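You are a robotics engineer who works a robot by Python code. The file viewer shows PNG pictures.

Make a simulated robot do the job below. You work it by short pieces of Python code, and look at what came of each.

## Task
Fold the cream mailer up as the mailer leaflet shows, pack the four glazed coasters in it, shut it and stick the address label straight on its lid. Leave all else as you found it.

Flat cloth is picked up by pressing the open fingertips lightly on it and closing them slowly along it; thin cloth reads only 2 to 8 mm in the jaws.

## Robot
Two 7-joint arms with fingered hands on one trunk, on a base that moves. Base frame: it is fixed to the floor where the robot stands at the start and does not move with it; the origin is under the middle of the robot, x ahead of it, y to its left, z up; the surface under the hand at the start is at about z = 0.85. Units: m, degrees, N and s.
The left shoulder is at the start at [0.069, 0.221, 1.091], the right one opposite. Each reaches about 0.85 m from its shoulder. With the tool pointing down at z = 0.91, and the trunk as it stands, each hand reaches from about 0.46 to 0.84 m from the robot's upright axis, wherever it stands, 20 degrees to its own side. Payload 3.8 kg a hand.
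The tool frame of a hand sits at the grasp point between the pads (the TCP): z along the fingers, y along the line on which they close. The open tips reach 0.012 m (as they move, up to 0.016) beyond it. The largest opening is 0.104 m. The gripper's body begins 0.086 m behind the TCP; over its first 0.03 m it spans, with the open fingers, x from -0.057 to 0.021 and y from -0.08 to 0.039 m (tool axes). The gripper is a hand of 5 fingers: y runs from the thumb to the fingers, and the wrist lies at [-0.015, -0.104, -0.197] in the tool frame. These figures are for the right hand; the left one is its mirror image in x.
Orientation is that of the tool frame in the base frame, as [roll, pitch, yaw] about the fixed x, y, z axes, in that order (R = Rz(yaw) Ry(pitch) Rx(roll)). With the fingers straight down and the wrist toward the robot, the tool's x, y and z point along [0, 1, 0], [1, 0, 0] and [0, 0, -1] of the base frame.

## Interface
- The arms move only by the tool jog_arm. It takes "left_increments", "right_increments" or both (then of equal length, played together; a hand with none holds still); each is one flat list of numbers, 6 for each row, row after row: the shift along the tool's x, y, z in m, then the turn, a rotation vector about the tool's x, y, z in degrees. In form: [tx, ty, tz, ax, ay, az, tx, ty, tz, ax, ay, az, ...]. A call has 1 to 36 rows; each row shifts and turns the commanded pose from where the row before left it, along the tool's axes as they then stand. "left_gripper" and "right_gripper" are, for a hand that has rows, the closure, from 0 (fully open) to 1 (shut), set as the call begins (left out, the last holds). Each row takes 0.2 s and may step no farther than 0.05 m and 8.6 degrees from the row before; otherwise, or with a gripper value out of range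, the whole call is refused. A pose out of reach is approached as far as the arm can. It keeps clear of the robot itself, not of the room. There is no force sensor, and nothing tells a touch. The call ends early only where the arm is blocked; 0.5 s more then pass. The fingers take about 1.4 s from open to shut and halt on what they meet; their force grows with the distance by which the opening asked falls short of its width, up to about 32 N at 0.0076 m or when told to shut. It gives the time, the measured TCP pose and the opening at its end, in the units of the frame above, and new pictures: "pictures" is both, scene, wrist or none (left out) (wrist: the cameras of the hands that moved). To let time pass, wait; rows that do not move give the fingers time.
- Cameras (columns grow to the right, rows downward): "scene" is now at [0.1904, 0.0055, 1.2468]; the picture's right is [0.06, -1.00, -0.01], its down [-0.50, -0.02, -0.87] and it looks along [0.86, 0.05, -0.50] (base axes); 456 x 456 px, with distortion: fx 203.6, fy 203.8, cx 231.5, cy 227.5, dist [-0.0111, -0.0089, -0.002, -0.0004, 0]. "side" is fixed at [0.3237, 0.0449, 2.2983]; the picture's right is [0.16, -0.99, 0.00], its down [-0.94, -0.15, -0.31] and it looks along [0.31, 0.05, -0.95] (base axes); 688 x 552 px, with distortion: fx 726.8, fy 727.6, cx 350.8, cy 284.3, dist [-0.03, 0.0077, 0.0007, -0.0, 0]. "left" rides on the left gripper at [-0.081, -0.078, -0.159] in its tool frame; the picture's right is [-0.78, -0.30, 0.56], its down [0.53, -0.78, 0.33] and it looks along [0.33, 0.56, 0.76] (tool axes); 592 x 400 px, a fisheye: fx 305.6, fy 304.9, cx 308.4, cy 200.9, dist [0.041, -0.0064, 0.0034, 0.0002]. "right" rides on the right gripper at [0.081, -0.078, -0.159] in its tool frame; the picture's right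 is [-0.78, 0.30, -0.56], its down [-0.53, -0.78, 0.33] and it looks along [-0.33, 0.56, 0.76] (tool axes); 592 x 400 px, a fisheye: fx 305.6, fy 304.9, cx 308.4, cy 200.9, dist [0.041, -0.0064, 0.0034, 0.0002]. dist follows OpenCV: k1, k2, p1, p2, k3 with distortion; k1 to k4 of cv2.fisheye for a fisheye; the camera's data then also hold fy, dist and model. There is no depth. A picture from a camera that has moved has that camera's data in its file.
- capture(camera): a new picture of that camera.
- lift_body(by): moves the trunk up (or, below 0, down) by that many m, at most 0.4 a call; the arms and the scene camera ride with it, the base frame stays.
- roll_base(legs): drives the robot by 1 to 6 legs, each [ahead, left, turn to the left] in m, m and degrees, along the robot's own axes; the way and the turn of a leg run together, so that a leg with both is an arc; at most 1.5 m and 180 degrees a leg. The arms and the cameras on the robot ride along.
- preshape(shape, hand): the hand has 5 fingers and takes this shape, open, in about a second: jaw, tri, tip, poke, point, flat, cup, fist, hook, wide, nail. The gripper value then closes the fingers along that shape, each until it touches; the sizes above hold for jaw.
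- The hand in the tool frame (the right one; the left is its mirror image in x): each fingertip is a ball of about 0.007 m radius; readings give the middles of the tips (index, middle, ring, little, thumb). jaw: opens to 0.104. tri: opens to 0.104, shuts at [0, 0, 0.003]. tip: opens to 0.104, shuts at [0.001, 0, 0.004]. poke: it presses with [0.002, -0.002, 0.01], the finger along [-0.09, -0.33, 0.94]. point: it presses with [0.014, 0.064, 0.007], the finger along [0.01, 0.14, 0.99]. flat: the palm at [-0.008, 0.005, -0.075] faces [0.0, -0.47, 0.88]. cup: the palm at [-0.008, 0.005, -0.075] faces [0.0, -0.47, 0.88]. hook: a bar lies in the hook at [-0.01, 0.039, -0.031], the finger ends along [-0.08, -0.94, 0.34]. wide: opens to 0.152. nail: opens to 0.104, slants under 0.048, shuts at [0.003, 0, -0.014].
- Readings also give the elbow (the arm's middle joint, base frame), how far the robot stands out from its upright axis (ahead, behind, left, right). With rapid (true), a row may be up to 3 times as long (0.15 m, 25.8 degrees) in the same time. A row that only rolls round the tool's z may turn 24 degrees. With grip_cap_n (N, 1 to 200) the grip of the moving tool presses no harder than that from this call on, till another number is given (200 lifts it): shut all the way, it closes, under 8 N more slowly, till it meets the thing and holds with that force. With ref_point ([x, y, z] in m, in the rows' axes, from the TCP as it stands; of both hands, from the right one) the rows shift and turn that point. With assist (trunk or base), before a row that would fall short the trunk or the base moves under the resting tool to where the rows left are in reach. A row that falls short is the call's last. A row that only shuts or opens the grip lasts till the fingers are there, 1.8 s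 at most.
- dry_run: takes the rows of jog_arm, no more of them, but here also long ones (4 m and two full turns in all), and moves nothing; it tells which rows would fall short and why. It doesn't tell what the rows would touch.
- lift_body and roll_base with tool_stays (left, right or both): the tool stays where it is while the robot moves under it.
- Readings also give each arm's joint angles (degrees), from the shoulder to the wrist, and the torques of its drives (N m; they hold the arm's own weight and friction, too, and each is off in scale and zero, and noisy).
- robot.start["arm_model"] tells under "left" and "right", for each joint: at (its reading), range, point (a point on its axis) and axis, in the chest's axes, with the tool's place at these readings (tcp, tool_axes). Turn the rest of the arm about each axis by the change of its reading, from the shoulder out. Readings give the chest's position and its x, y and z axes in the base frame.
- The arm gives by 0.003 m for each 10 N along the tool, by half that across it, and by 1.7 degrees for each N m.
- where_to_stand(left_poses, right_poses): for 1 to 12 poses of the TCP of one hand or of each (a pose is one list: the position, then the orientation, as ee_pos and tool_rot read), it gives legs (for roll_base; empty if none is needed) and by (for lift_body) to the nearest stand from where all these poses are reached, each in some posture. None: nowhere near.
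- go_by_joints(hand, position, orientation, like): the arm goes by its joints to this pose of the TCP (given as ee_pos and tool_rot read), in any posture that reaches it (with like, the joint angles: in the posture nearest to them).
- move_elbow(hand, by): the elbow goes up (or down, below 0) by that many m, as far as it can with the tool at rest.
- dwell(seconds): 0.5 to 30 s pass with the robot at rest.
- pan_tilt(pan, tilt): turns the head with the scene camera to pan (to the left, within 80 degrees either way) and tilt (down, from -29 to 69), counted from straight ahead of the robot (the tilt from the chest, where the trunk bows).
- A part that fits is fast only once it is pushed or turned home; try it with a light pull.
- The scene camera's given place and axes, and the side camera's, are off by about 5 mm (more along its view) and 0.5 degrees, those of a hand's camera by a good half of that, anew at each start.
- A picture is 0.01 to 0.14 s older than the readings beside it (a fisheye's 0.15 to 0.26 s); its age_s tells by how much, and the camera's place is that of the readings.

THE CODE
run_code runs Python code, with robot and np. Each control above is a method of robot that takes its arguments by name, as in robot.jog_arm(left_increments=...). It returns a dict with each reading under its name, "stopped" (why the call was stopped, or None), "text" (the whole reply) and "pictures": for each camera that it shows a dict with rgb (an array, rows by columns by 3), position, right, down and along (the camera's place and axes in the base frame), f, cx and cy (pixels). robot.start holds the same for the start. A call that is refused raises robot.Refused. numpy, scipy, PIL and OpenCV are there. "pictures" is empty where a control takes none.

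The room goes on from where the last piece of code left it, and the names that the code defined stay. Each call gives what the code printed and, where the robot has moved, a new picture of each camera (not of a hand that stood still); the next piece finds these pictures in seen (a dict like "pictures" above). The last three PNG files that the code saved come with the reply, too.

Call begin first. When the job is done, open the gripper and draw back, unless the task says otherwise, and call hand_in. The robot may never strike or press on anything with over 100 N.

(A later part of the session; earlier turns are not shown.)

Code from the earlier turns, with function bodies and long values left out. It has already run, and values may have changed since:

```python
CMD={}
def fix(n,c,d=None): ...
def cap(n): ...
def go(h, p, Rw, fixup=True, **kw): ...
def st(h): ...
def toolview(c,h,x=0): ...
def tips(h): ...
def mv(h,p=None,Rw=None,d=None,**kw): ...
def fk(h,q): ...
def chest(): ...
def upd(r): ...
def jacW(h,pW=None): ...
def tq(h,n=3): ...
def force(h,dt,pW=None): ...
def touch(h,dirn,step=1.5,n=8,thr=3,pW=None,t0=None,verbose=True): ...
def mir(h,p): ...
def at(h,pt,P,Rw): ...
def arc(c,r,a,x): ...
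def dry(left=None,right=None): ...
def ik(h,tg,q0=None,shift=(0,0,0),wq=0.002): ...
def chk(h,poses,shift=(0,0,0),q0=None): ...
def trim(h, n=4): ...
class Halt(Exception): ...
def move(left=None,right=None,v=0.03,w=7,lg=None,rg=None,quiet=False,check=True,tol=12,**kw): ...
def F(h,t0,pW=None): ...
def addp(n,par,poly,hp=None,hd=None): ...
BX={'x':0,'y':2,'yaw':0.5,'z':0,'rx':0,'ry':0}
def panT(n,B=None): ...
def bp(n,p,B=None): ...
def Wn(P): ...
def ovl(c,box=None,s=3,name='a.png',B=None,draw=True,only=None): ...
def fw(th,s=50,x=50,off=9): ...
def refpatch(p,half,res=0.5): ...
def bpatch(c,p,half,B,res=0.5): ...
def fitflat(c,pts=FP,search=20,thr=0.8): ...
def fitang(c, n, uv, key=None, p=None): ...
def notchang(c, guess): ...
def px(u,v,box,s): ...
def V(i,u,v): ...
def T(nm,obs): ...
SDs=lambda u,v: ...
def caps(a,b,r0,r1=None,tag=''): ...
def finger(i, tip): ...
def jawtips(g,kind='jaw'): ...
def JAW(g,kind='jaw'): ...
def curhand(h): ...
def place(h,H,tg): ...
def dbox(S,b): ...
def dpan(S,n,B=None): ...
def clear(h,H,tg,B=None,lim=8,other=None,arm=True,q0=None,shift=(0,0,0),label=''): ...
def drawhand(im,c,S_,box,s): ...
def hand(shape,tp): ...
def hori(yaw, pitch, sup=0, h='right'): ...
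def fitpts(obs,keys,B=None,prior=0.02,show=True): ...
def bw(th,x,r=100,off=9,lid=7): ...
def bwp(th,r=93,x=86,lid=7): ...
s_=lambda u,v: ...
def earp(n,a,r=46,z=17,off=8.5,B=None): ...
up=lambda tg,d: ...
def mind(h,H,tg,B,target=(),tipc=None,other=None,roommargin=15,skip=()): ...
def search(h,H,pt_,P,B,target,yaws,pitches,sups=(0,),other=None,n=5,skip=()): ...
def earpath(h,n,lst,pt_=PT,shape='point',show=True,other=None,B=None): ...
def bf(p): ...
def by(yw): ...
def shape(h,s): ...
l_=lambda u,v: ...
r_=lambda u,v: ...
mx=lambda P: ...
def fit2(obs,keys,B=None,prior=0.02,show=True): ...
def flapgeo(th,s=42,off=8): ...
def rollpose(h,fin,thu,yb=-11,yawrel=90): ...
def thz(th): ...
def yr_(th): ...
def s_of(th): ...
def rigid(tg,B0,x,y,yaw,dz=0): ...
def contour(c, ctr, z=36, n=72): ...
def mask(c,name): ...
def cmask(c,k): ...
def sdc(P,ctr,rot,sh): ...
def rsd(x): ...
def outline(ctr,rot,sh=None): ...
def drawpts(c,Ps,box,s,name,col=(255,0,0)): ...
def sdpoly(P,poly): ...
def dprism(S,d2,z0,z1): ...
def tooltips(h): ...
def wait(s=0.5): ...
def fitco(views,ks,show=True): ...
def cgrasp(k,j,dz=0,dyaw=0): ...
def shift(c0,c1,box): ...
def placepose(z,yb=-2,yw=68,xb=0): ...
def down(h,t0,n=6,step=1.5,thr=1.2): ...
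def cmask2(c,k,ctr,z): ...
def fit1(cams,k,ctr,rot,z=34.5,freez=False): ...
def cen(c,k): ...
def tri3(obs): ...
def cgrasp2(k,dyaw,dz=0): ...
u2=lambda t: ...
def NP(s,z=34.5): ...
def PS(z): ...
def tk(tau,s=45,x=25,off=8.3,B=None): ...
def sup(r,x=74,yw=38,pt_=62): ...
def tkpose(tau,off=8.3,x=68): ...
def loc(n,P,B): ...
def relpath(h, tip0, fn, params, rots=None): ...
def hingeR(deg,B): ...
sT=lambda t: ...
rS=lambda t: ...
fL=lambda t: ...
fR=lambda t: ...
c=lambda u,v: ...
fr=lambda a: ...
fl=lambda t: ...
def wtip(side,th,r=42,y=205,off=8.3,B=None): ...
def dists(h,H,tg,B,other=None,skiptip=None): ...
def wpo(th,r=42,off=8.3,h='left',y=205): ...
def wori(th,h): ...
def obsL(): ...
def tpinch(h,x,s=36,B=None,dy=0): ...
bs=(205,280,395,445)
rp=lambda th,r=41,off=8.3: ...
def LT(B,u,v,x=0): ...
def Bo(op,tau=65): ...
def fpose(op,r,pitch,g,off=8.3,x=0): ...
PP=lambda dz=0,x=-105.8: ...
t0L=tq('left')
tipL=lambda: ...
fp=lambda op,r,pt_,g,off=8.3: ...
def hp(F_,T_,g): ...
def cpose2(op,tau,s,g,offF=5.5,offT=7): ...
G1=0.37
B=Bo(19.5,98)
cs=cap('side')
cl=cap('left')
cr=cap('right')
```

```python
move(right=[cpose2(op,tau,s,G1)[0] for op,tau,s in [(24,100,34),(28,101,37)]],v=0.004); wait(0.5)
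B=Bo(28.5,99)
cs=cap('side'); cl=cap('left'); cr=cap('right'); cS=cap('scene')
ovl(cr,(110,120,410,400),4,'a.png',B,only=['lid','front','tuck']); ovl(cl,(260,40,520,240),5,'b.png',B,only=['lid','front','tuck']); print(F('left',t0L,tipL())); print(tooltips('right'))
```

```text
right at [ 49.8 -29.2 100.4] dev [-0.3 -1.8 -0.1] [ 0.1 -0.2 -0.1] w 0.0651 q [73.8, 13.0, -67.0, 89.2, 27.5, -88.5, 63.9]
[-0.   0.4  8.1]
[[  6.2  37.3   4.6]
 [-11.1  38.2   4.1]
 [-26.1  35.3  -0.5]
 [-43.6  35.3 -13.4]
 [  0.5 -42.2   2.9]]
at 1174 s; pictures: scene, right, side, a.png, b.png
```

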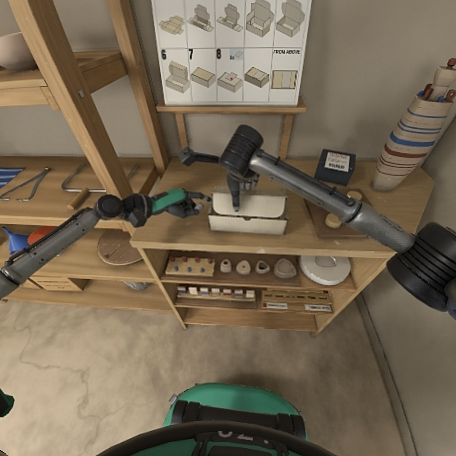

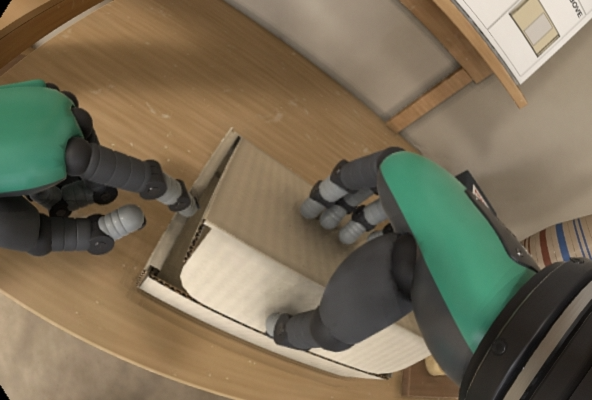

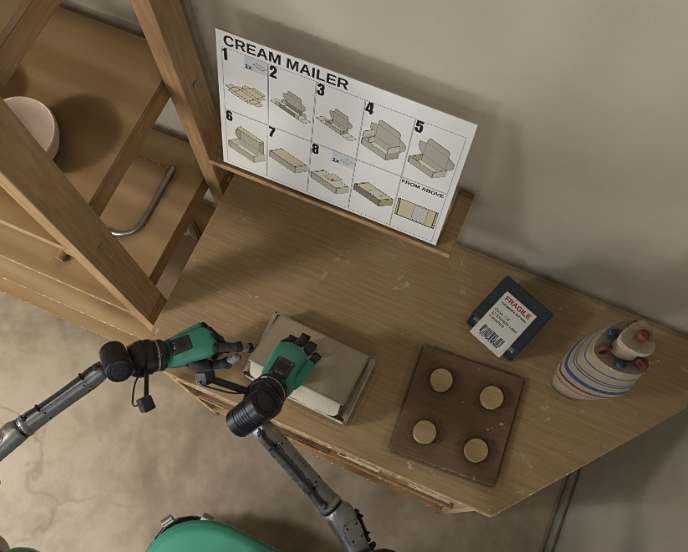

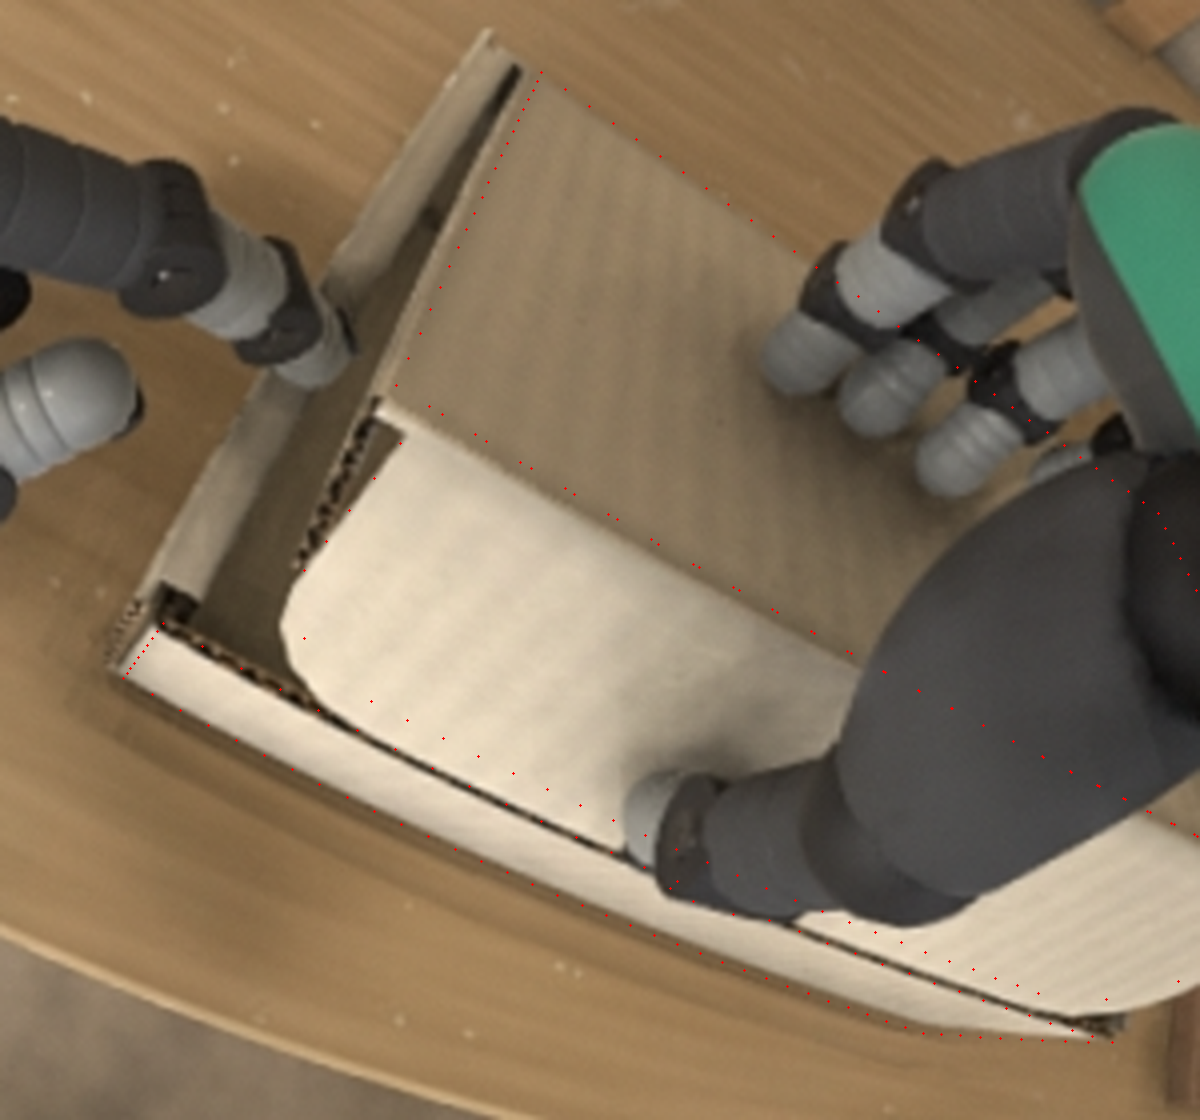

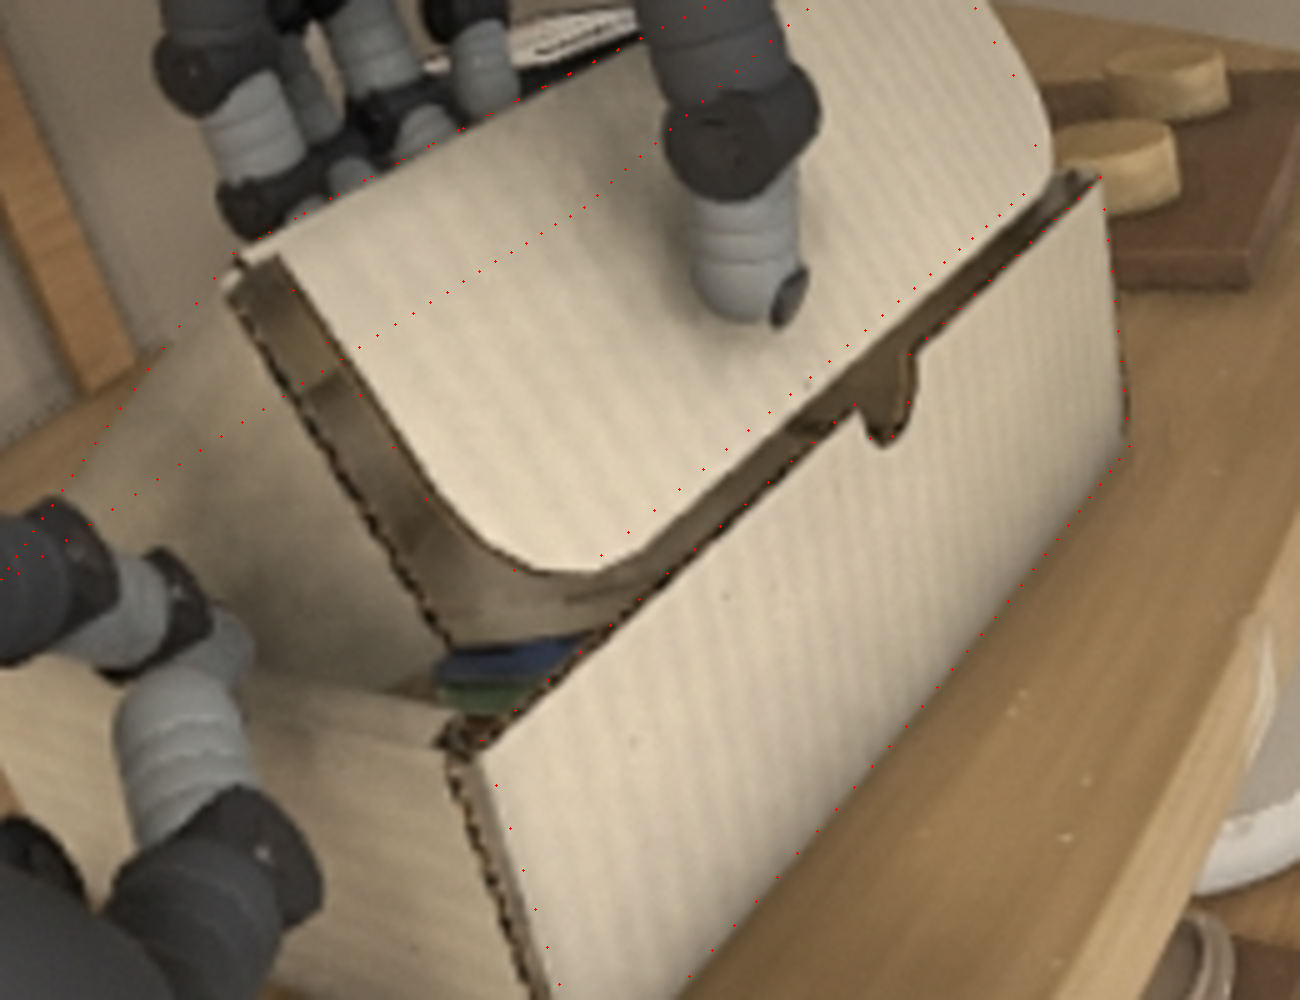

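```python
t0R=tq('right',2)
move(right=[cpose2(op,tau,s,G1)[0] for op,tau,s in [(28,105,37),(27,109,37)]],v=0.002); wait(0.5)
def look():
    global cs,cl,cr,cS
    cs=cap('side'); cl=cap('left'); cr=cap('right'); cS=cap('scene')
    ovl(cr,(110,220,410,400),4.5,'a.png',B,draw=False); ovl(cl,(260,40,520,240),4,'b.png',B,draw=False); print(F('left',t0L,tipL()),F('right',t0R)); print(tooltips('right')[[0,4]])
look()
```

```text
right at [ 49.4 -23.4  98.1] dev [-0.8 -0.3  1.5] [ 0.2 -0.   0. ] w 0.0622 q [73.6, 12.9, -67.3, 88.6, 26.6, -87.4, 63.9]
[0.6 1.2 7.7] [ 0.5 -1.1  0.9]
[[  4.9  38.6   3.9]
 [  0.3 -43.9   3. ]]
at 1177 s; pictures: scene, right, left, side, a.png, b.png
```

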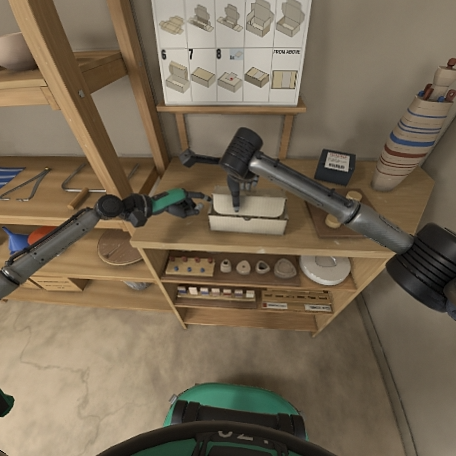

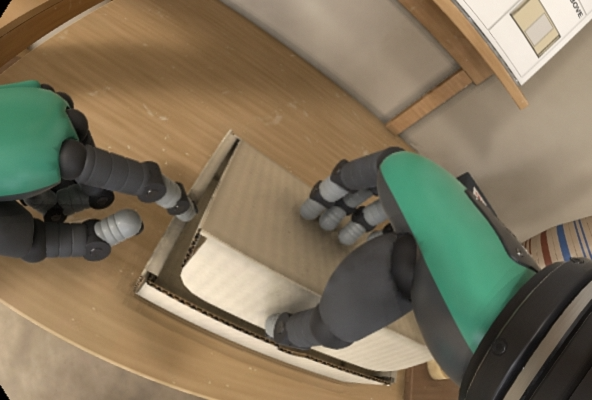

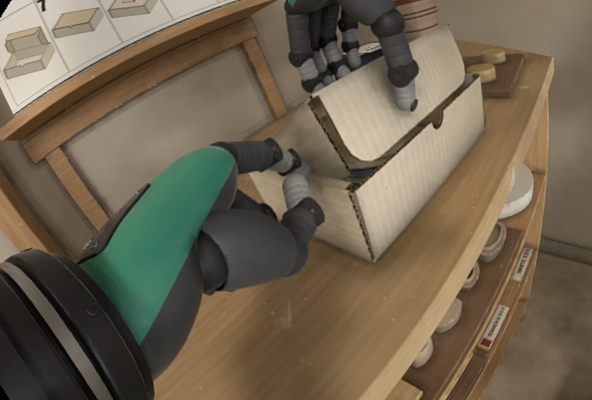

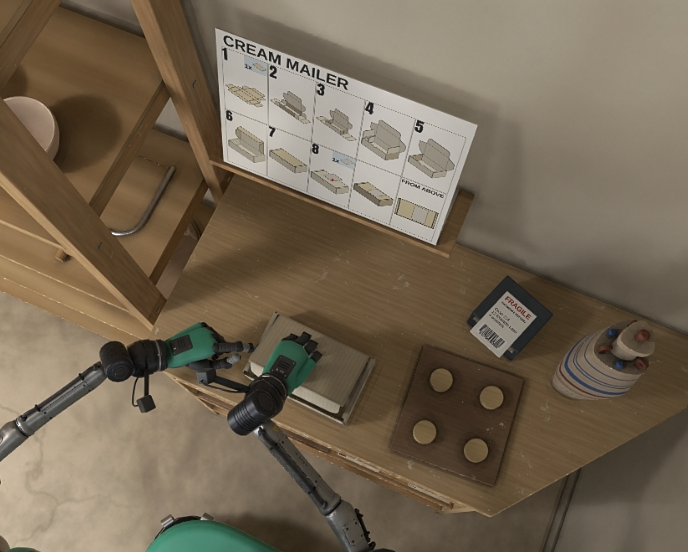

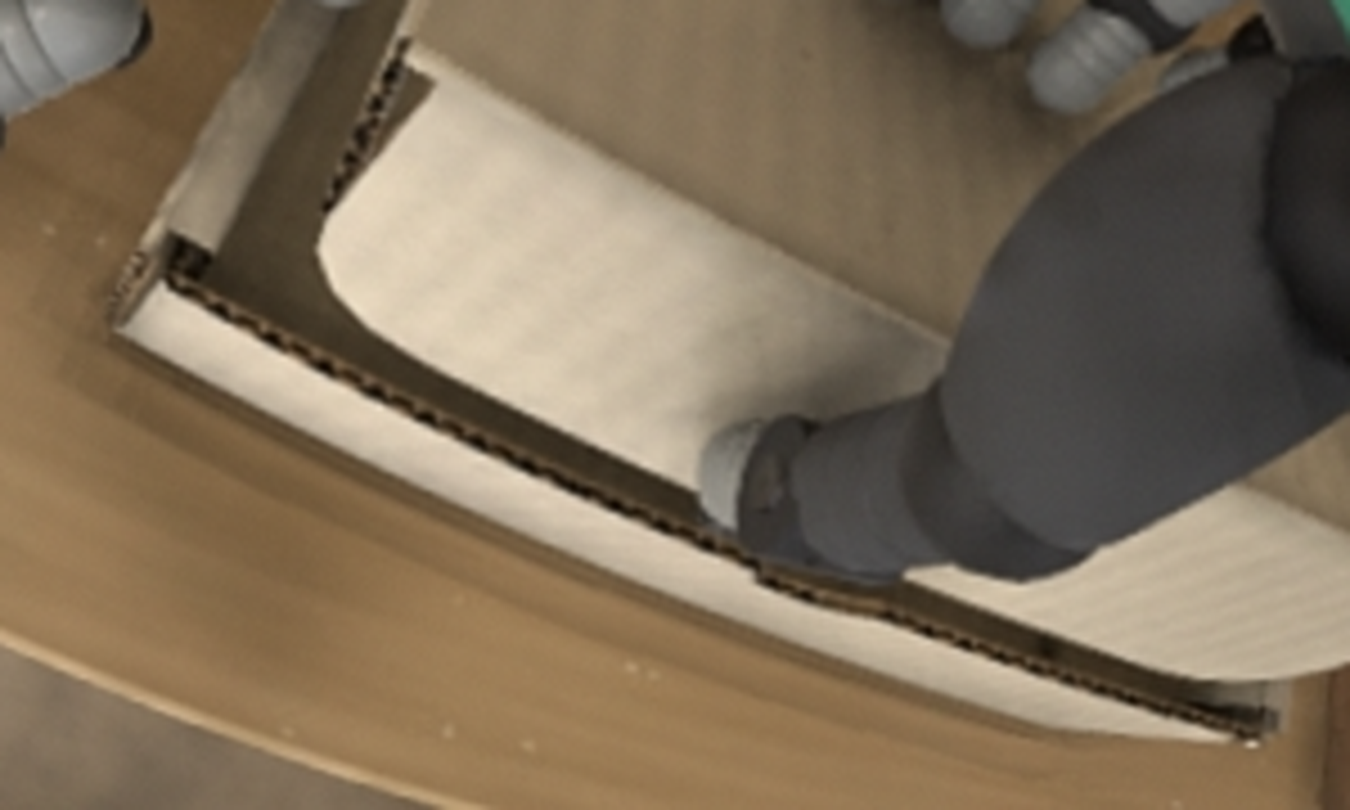

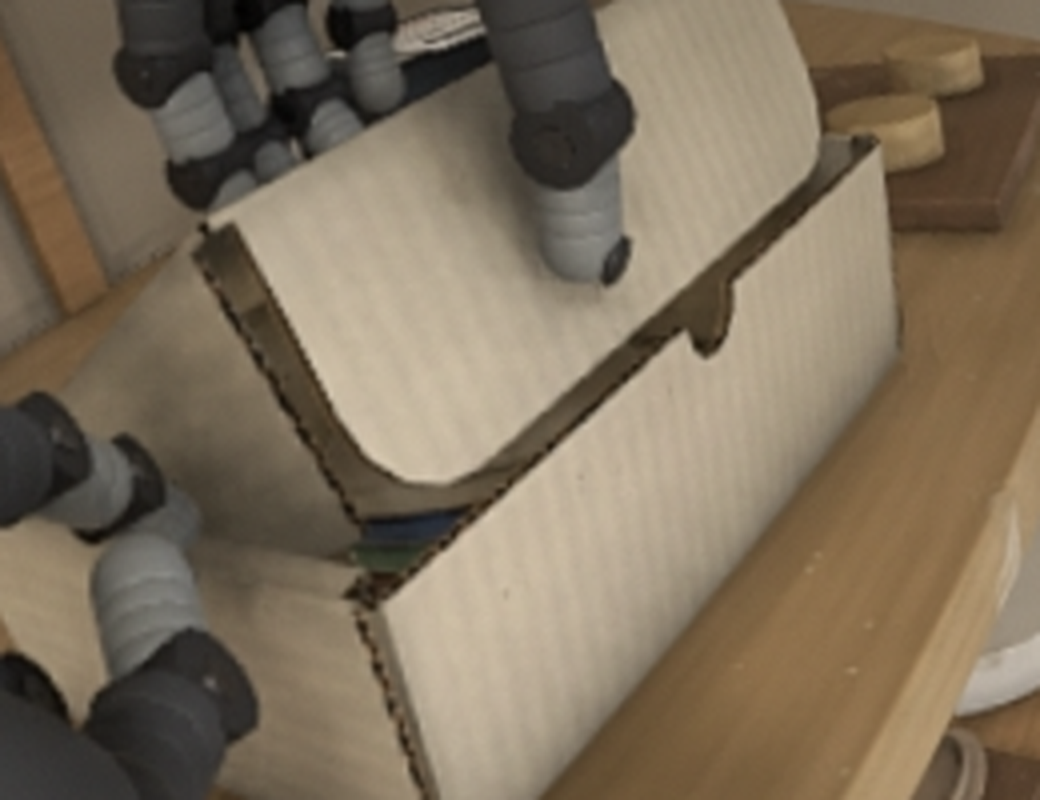

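```python
move(right=[cpose2(op,tau,s,G1)[0] for op,tau,s in [(25.5,110,37),(23.5,110,37)]],v=0.002); look()
```

```text
right at [ 50.6 -23.3  92.8] dev [0.5 0.8 1.9] [-0.3  0.   0.1] w 0.066 q [72.3, 14.1, -68.6, 90.8, 23.2, -85.8, 65.9]
[-0.   0.6  8.1] [ 0.4 -2.1 -0.6]
[[  4.9  38.6   3.9]
 [ -0.2 -44.6   3. ]]
at 1179 s; pictures: scene, right, side, a.png, b.png
```

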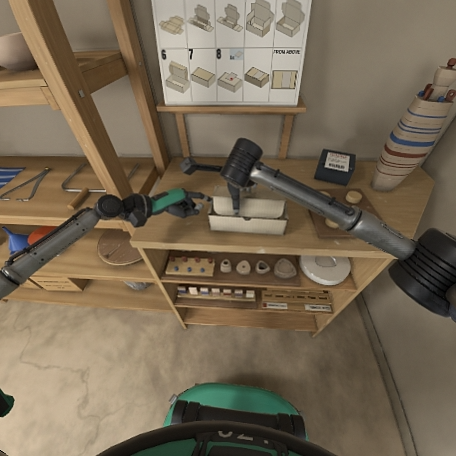

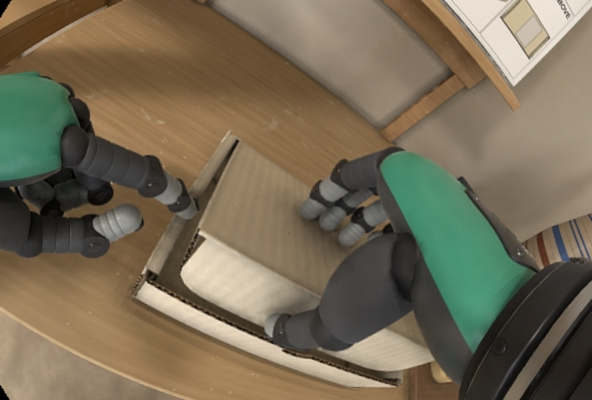

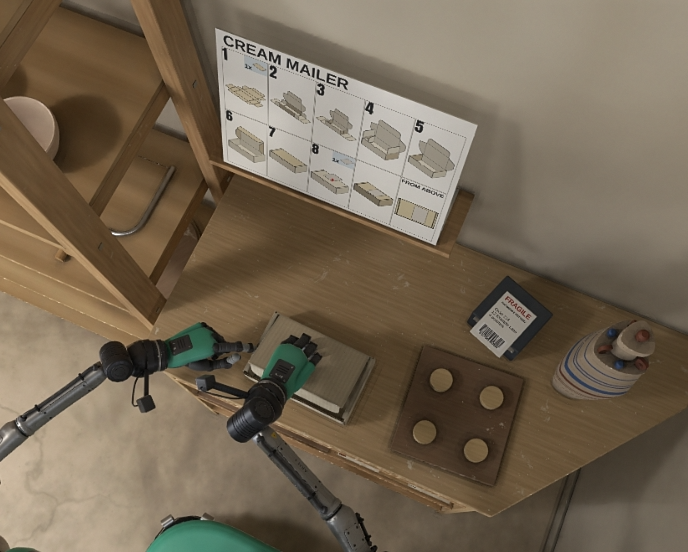

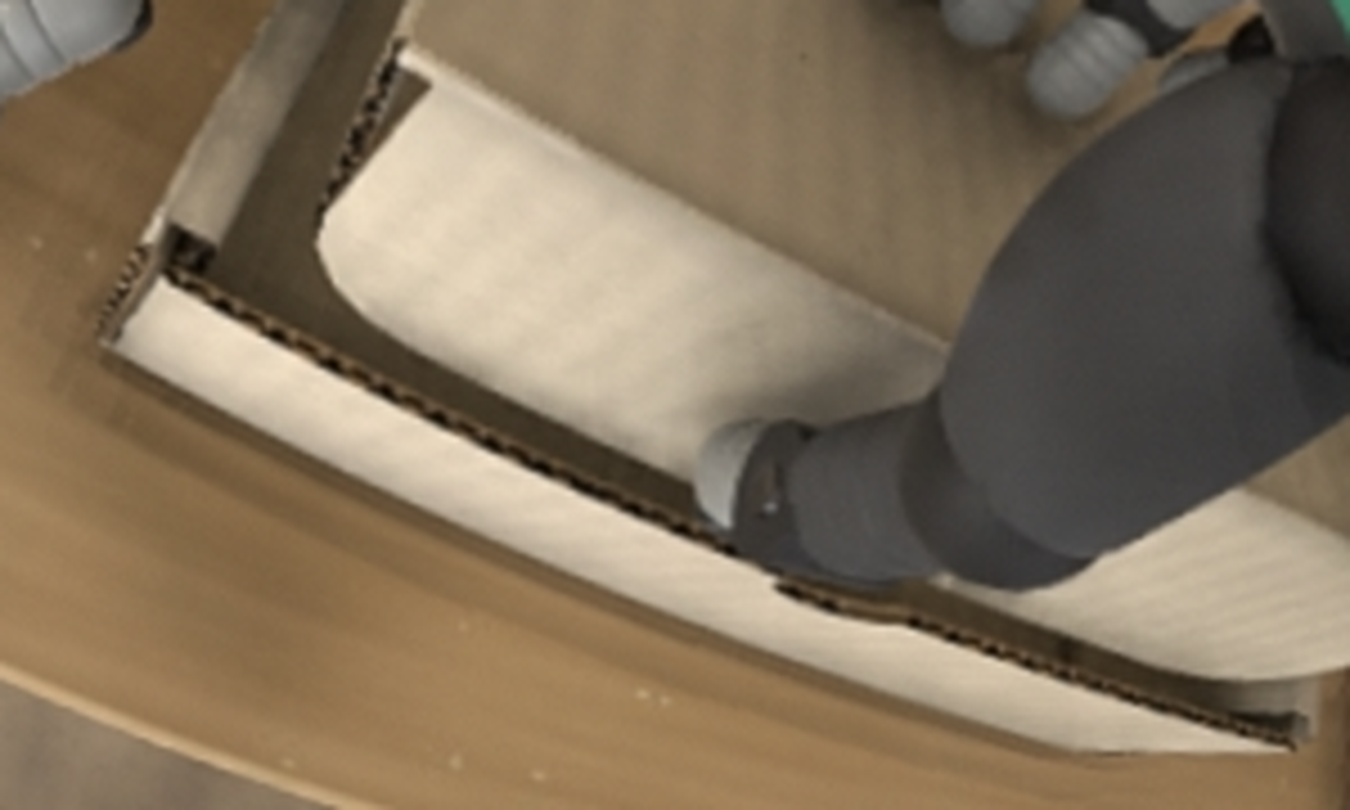

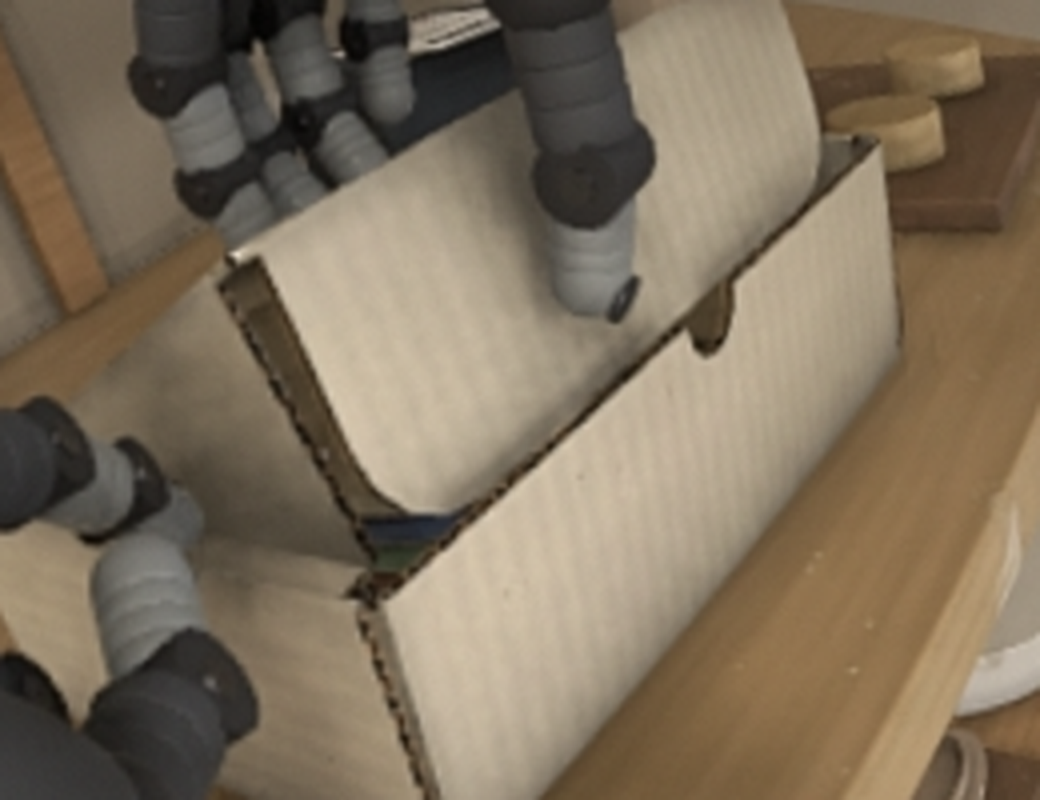

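```python
move(right=[cpose2(op,tau,s,G1)[0] for op,tau,s in [(21.5,108,36),(19.5,104,34),(18,96,30),(17,84,24)]],v=0.002); look()
B=Bo(17.5,96); ovl(cl,(260,40,520,240),4,'c.png',B,only=['lid','front','tuck'])
```

```text
right at [ 50.4 -34.4  92.6] dev [0.5 0.7 1.7] [ 0.3 -0.2 -0.1] w 0.0649 q [72.4, 13.2, -66.9, 90.1, 26.8, -88.8, 64.2]
[-0.6 -0.8  8.6] [ 0.3  4.7 -0.5]
[[  6.   39.5   4. ]
 [ -0.1 -39.9   3.3]]
at 1181 s; pictures: scene, right, left, side, a.png, b.png, c.png
```

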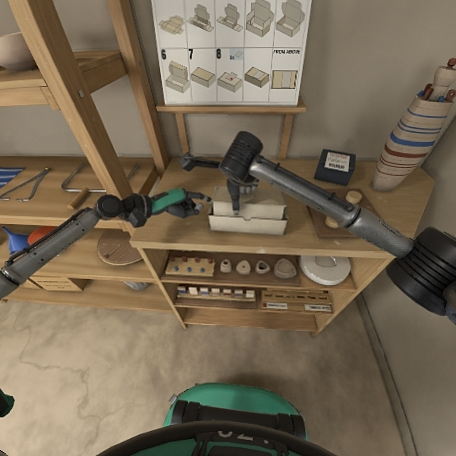

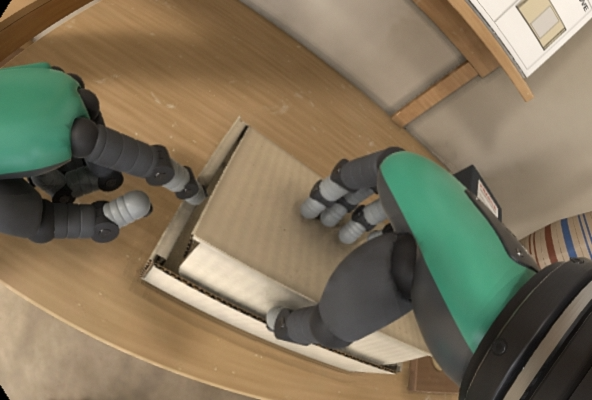

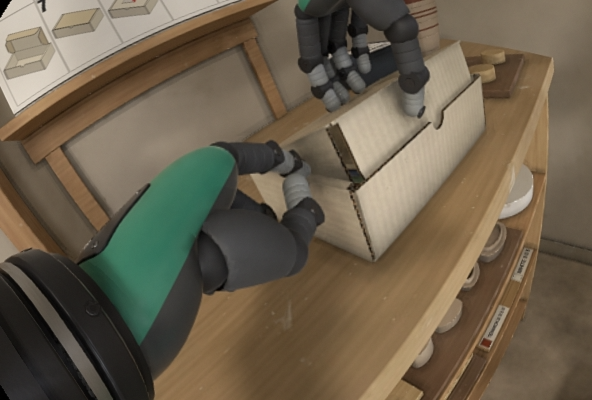

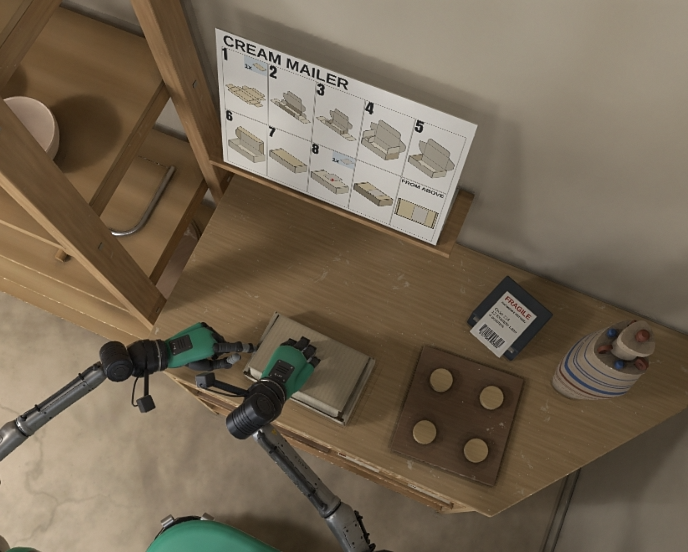

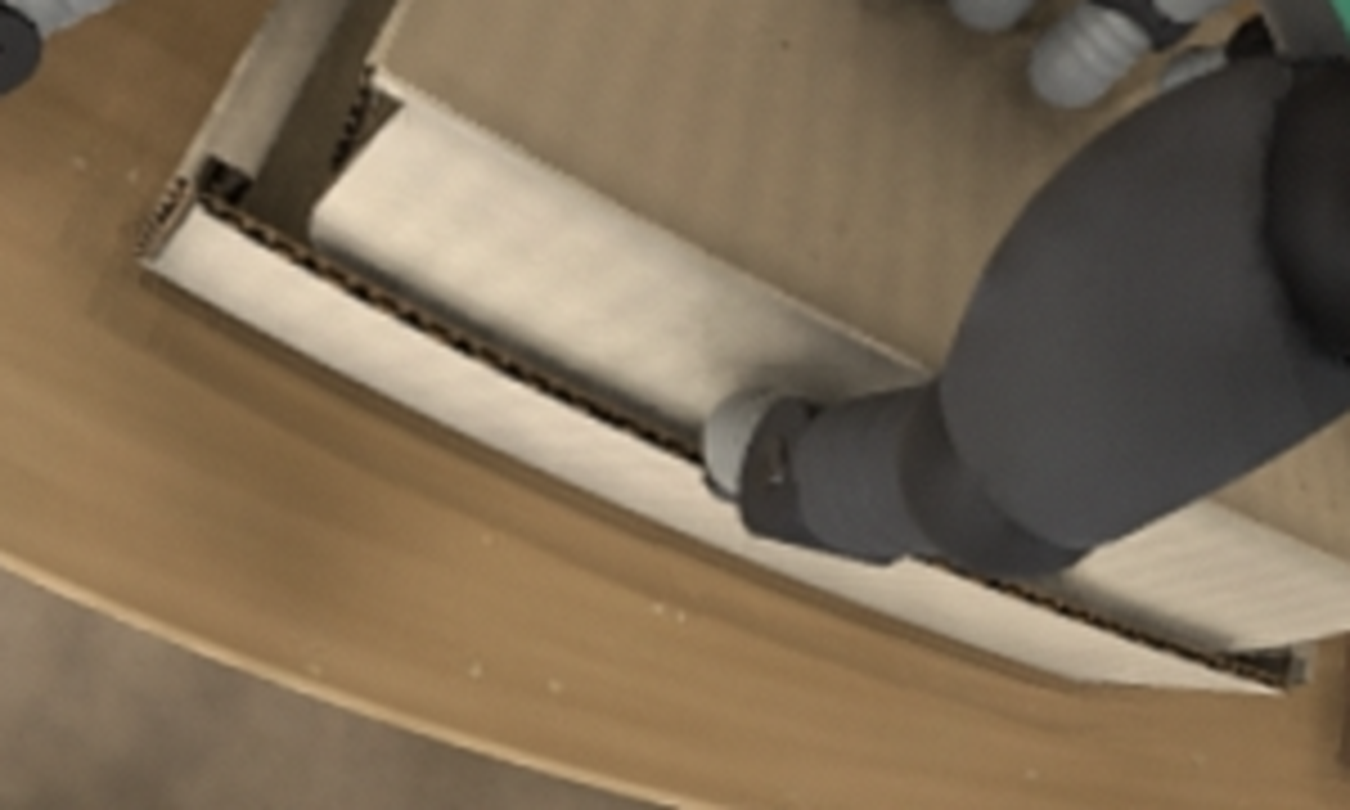

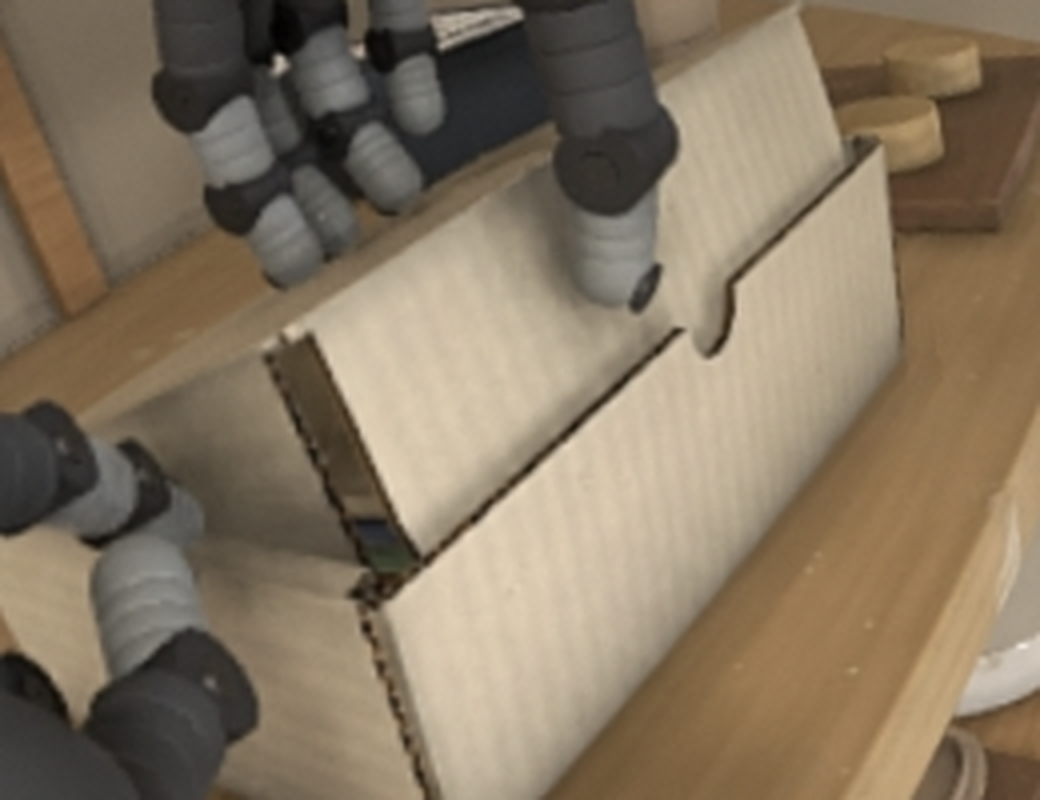

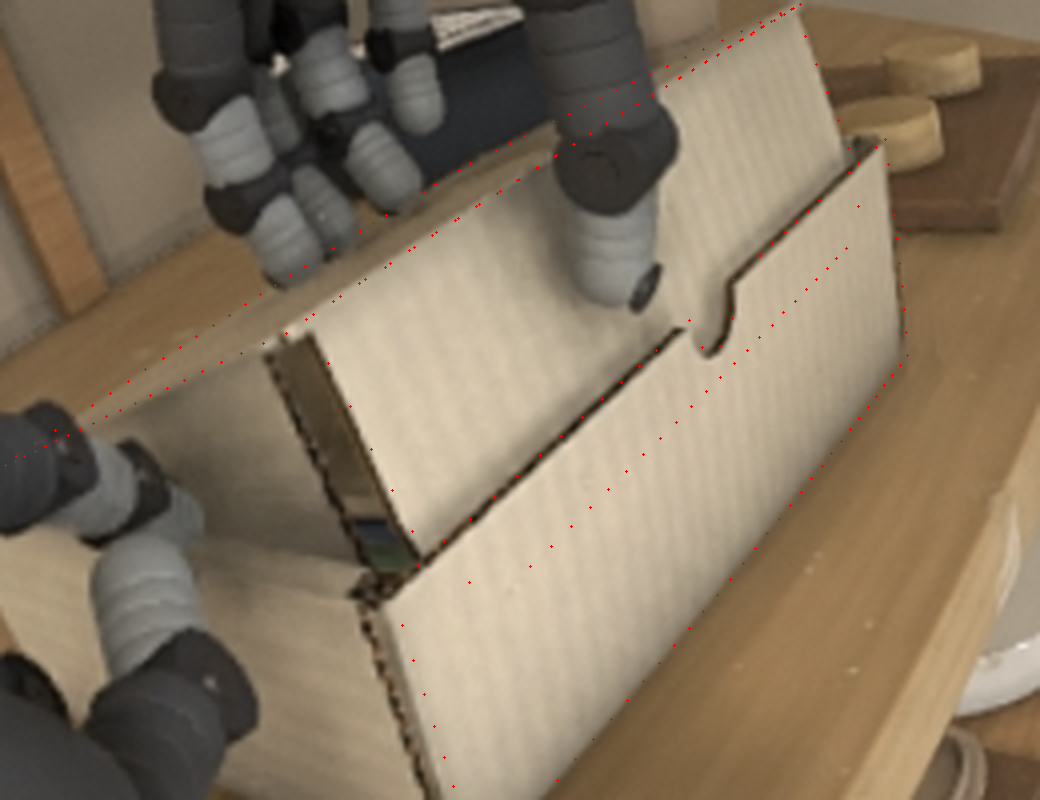

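```python
move(right=[fp(16.5,85,8,G1,6),fp(15,100,10,G1,6),fp(13,112,12,G1,6)],v=0.004)
move(left=[up(CMD['left'],(0,0,14)),up(CMD['left'],(-35,-20,30))],v=0.006)
t0R=tq('right',2); tipR=lambda: tips('right')[:2].mean(0)
for op in (10,7,4.5,2.5,1.2,0):
    move(right=fp(op,114,14,G1,6),v=0.002,quiet=True); f=F('right',t0R,tipR()); print(op,np.round(loc('floor',tipR(),BX)+[0,0,3],1),f)
    if f[2]>5: break
B=Bo(0,88)
cs=cap('side'); cl=cap('left'); cr=cap('right'); cS=cap('scene')
ovl(cr,(110,60,410,340),4,'a.png',B,only=['lid','front']); ovl(cl,(260,40,560,300),4.5,'b.png',B,only=['lid','front'])
```

```text
right at [ 49.7 -82.3  93.8] dev [0.8 1.  1.1] [0.  0.1 0.1] w 0.0651 q [69.2, 18.1, -71.3, 106.0, 18.2, -93.3, 72.7]
left at [-100.5  -80.8   61.4] dev [ 1.6 -0.8 -1.2] [0.1 0.1 0.2] w 0.0963 q [27.4, 62.0, -28.2, 105.6, 100.5, -35.5, -22.0]
10 [-28.1 -41.4  92.1] [-0.7  0.8  0.2]
7 [-28.1 -42.7  87. ] [-0.4  1.5 -0.2]
4.5 [-28.1 -44.3  82.1] [-0.2  1.5 -1.1]
2.5 [-28.3 -45.   78.5] [-0.3  0.4  0.1]
1.2 [-28.9 -44.5  75.5] [-0.2  0.9 -0.6]
0 [-26.7 -45.9  72.6] [-0.6 -0.3  0. ]
at 1194 s; pictures: scene, right, left, side, a.png, b.png
```

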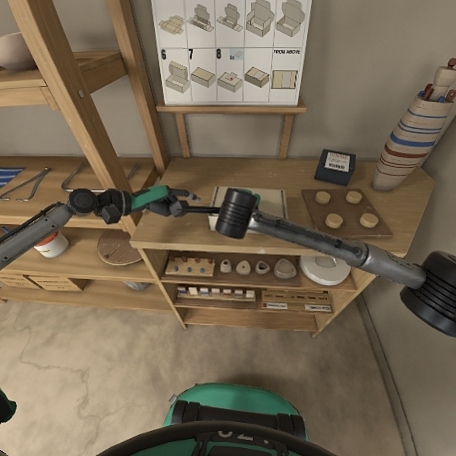

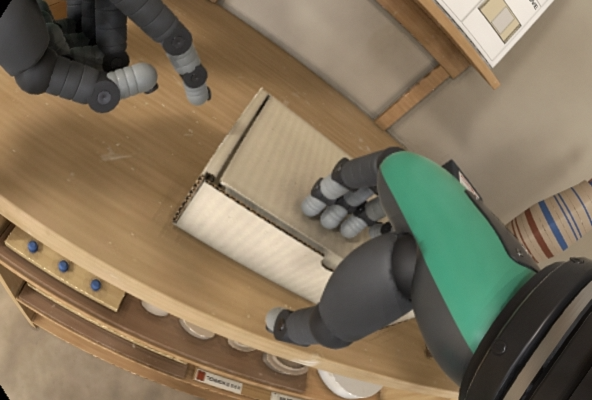

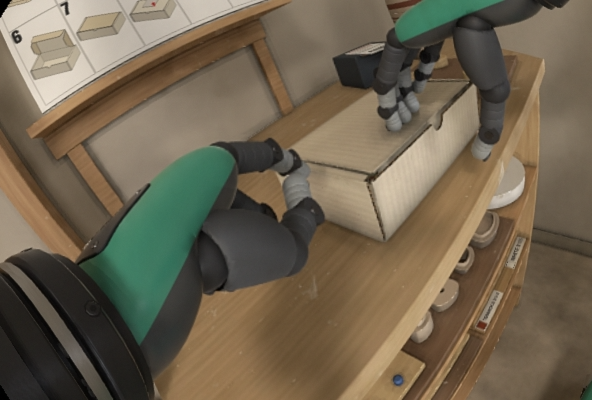

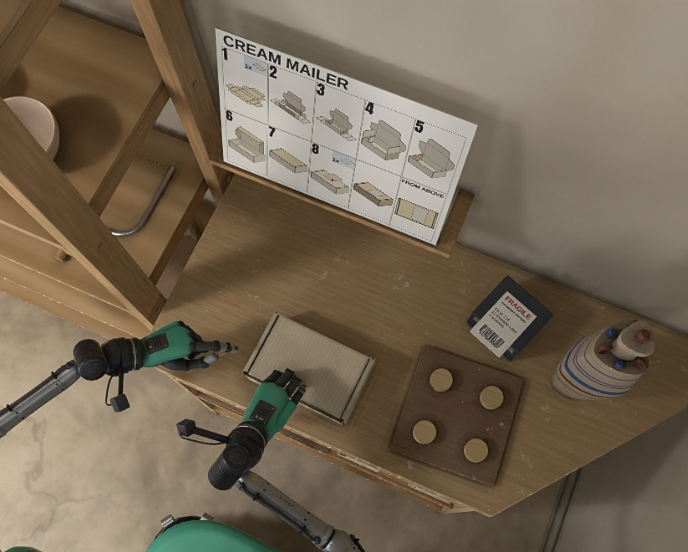

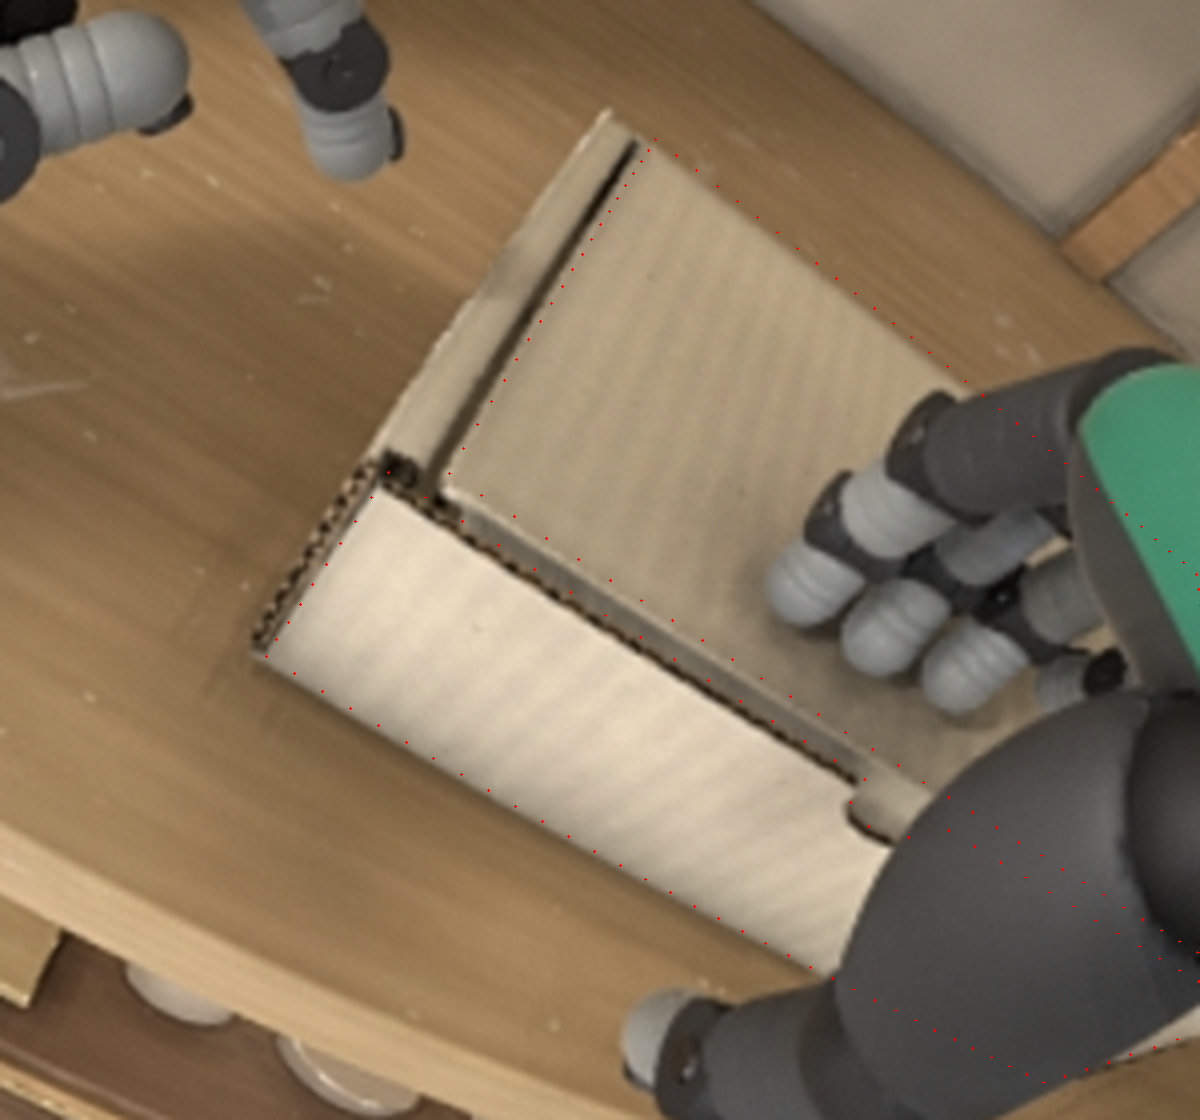

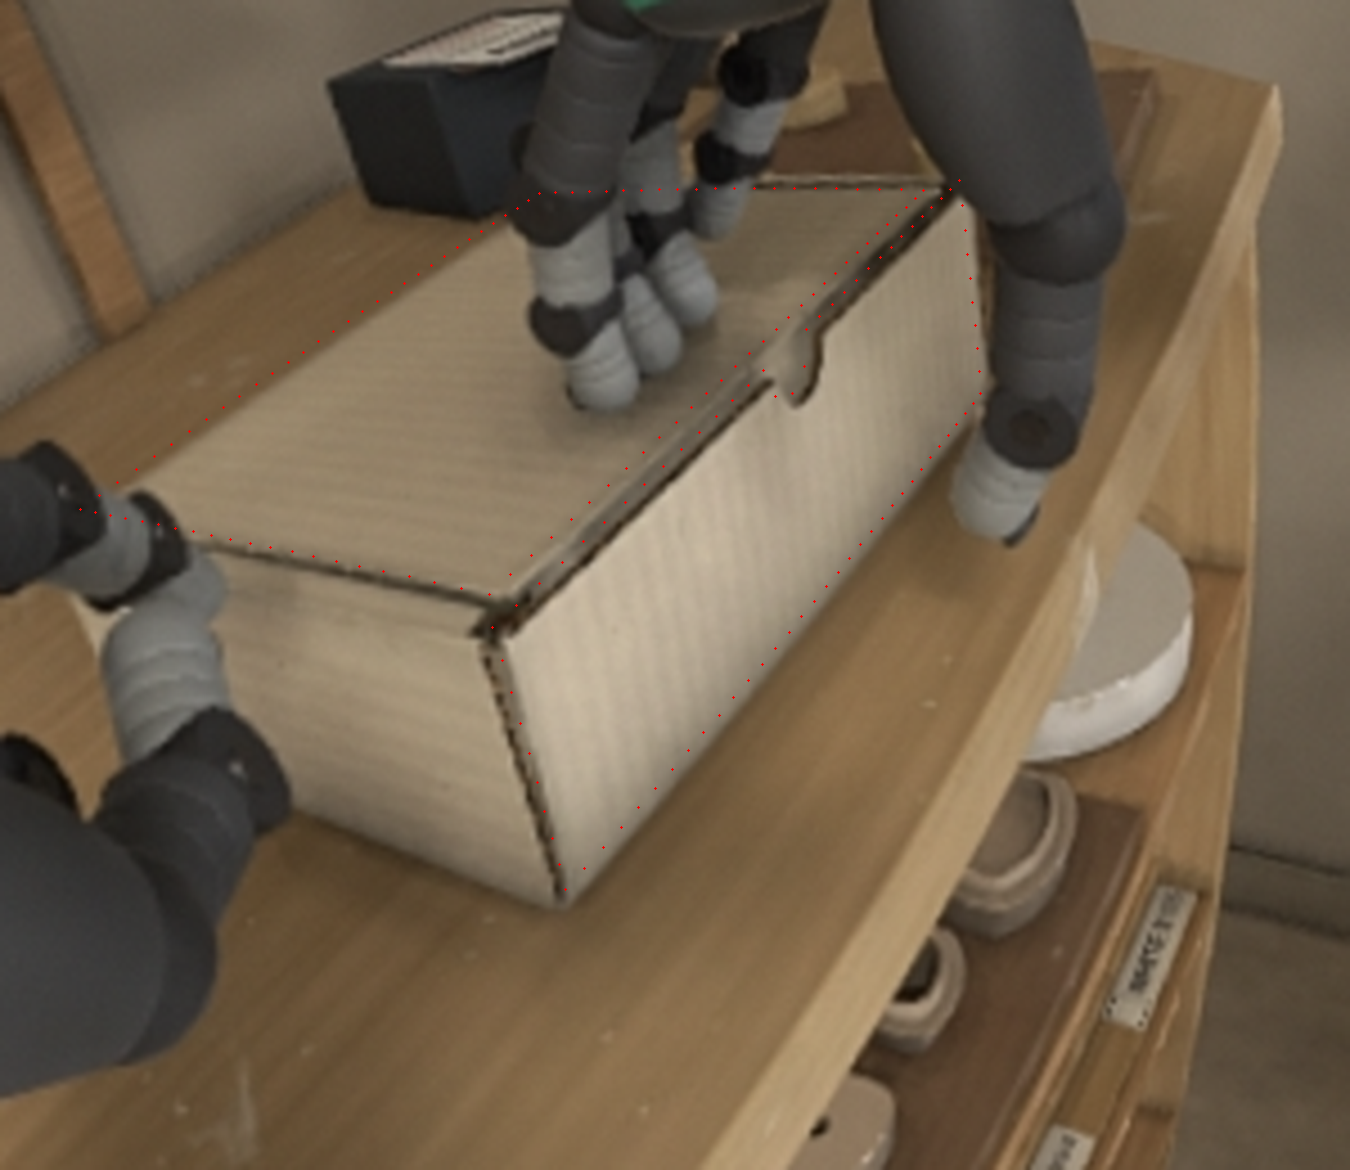

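```python
for i in range(6):
    move(right=up(CMD['right'],(0,0,-1.3)),v=0.002,quiet=True); f=F('right',t0R,tipR()); print(np.round(loc('floor',tipR(),BX)+[0,0,3],1),f)
    if f[2]>3: break
cl0=cap('left'); wait(8)
print(F('right',t0R,tipR()))
move(right=[up(CMD['right'],(0,0,12)),up(CMD['right'],(0,0,35))],v=0.003); wait(1)
cs=cap('side'); cl=cap('left'); cr=cap('right'); cS=cap('scene')
ovl(cl0,(260,40,560,300),3.5,'a.png',B,draw=False); ovl(cl,(260,40,560,300),3.5,'b.png',B,draw=False)
```

```text
[-28.8 -45.7  72.3] [ 0.   0.9 -0.7]
[-29.8 -44.9  70.5] [ 0.3  0.2 -0.5]
[-28.1 -46.6  69.2] [-0.2  0.3  1.6]
[-28.7 -46.6  68.8] [-1.4  0.6  2.2]
[-28.5 -47.1  68.9] [-0.5 -0.7  5.3]
[-0.5 -0.2  5.9]
right at [ 48.5 -89.6  94.7] dev [-0.4 -0.3 -0.1] [-0.1  0.   0.1] w 0.0658 q [68.7, 18.5, -72.1, 108.5, 15.7, -94.5, 73.8]
at 1209 s; pictures: scene, right, side, a.png, b.png
```

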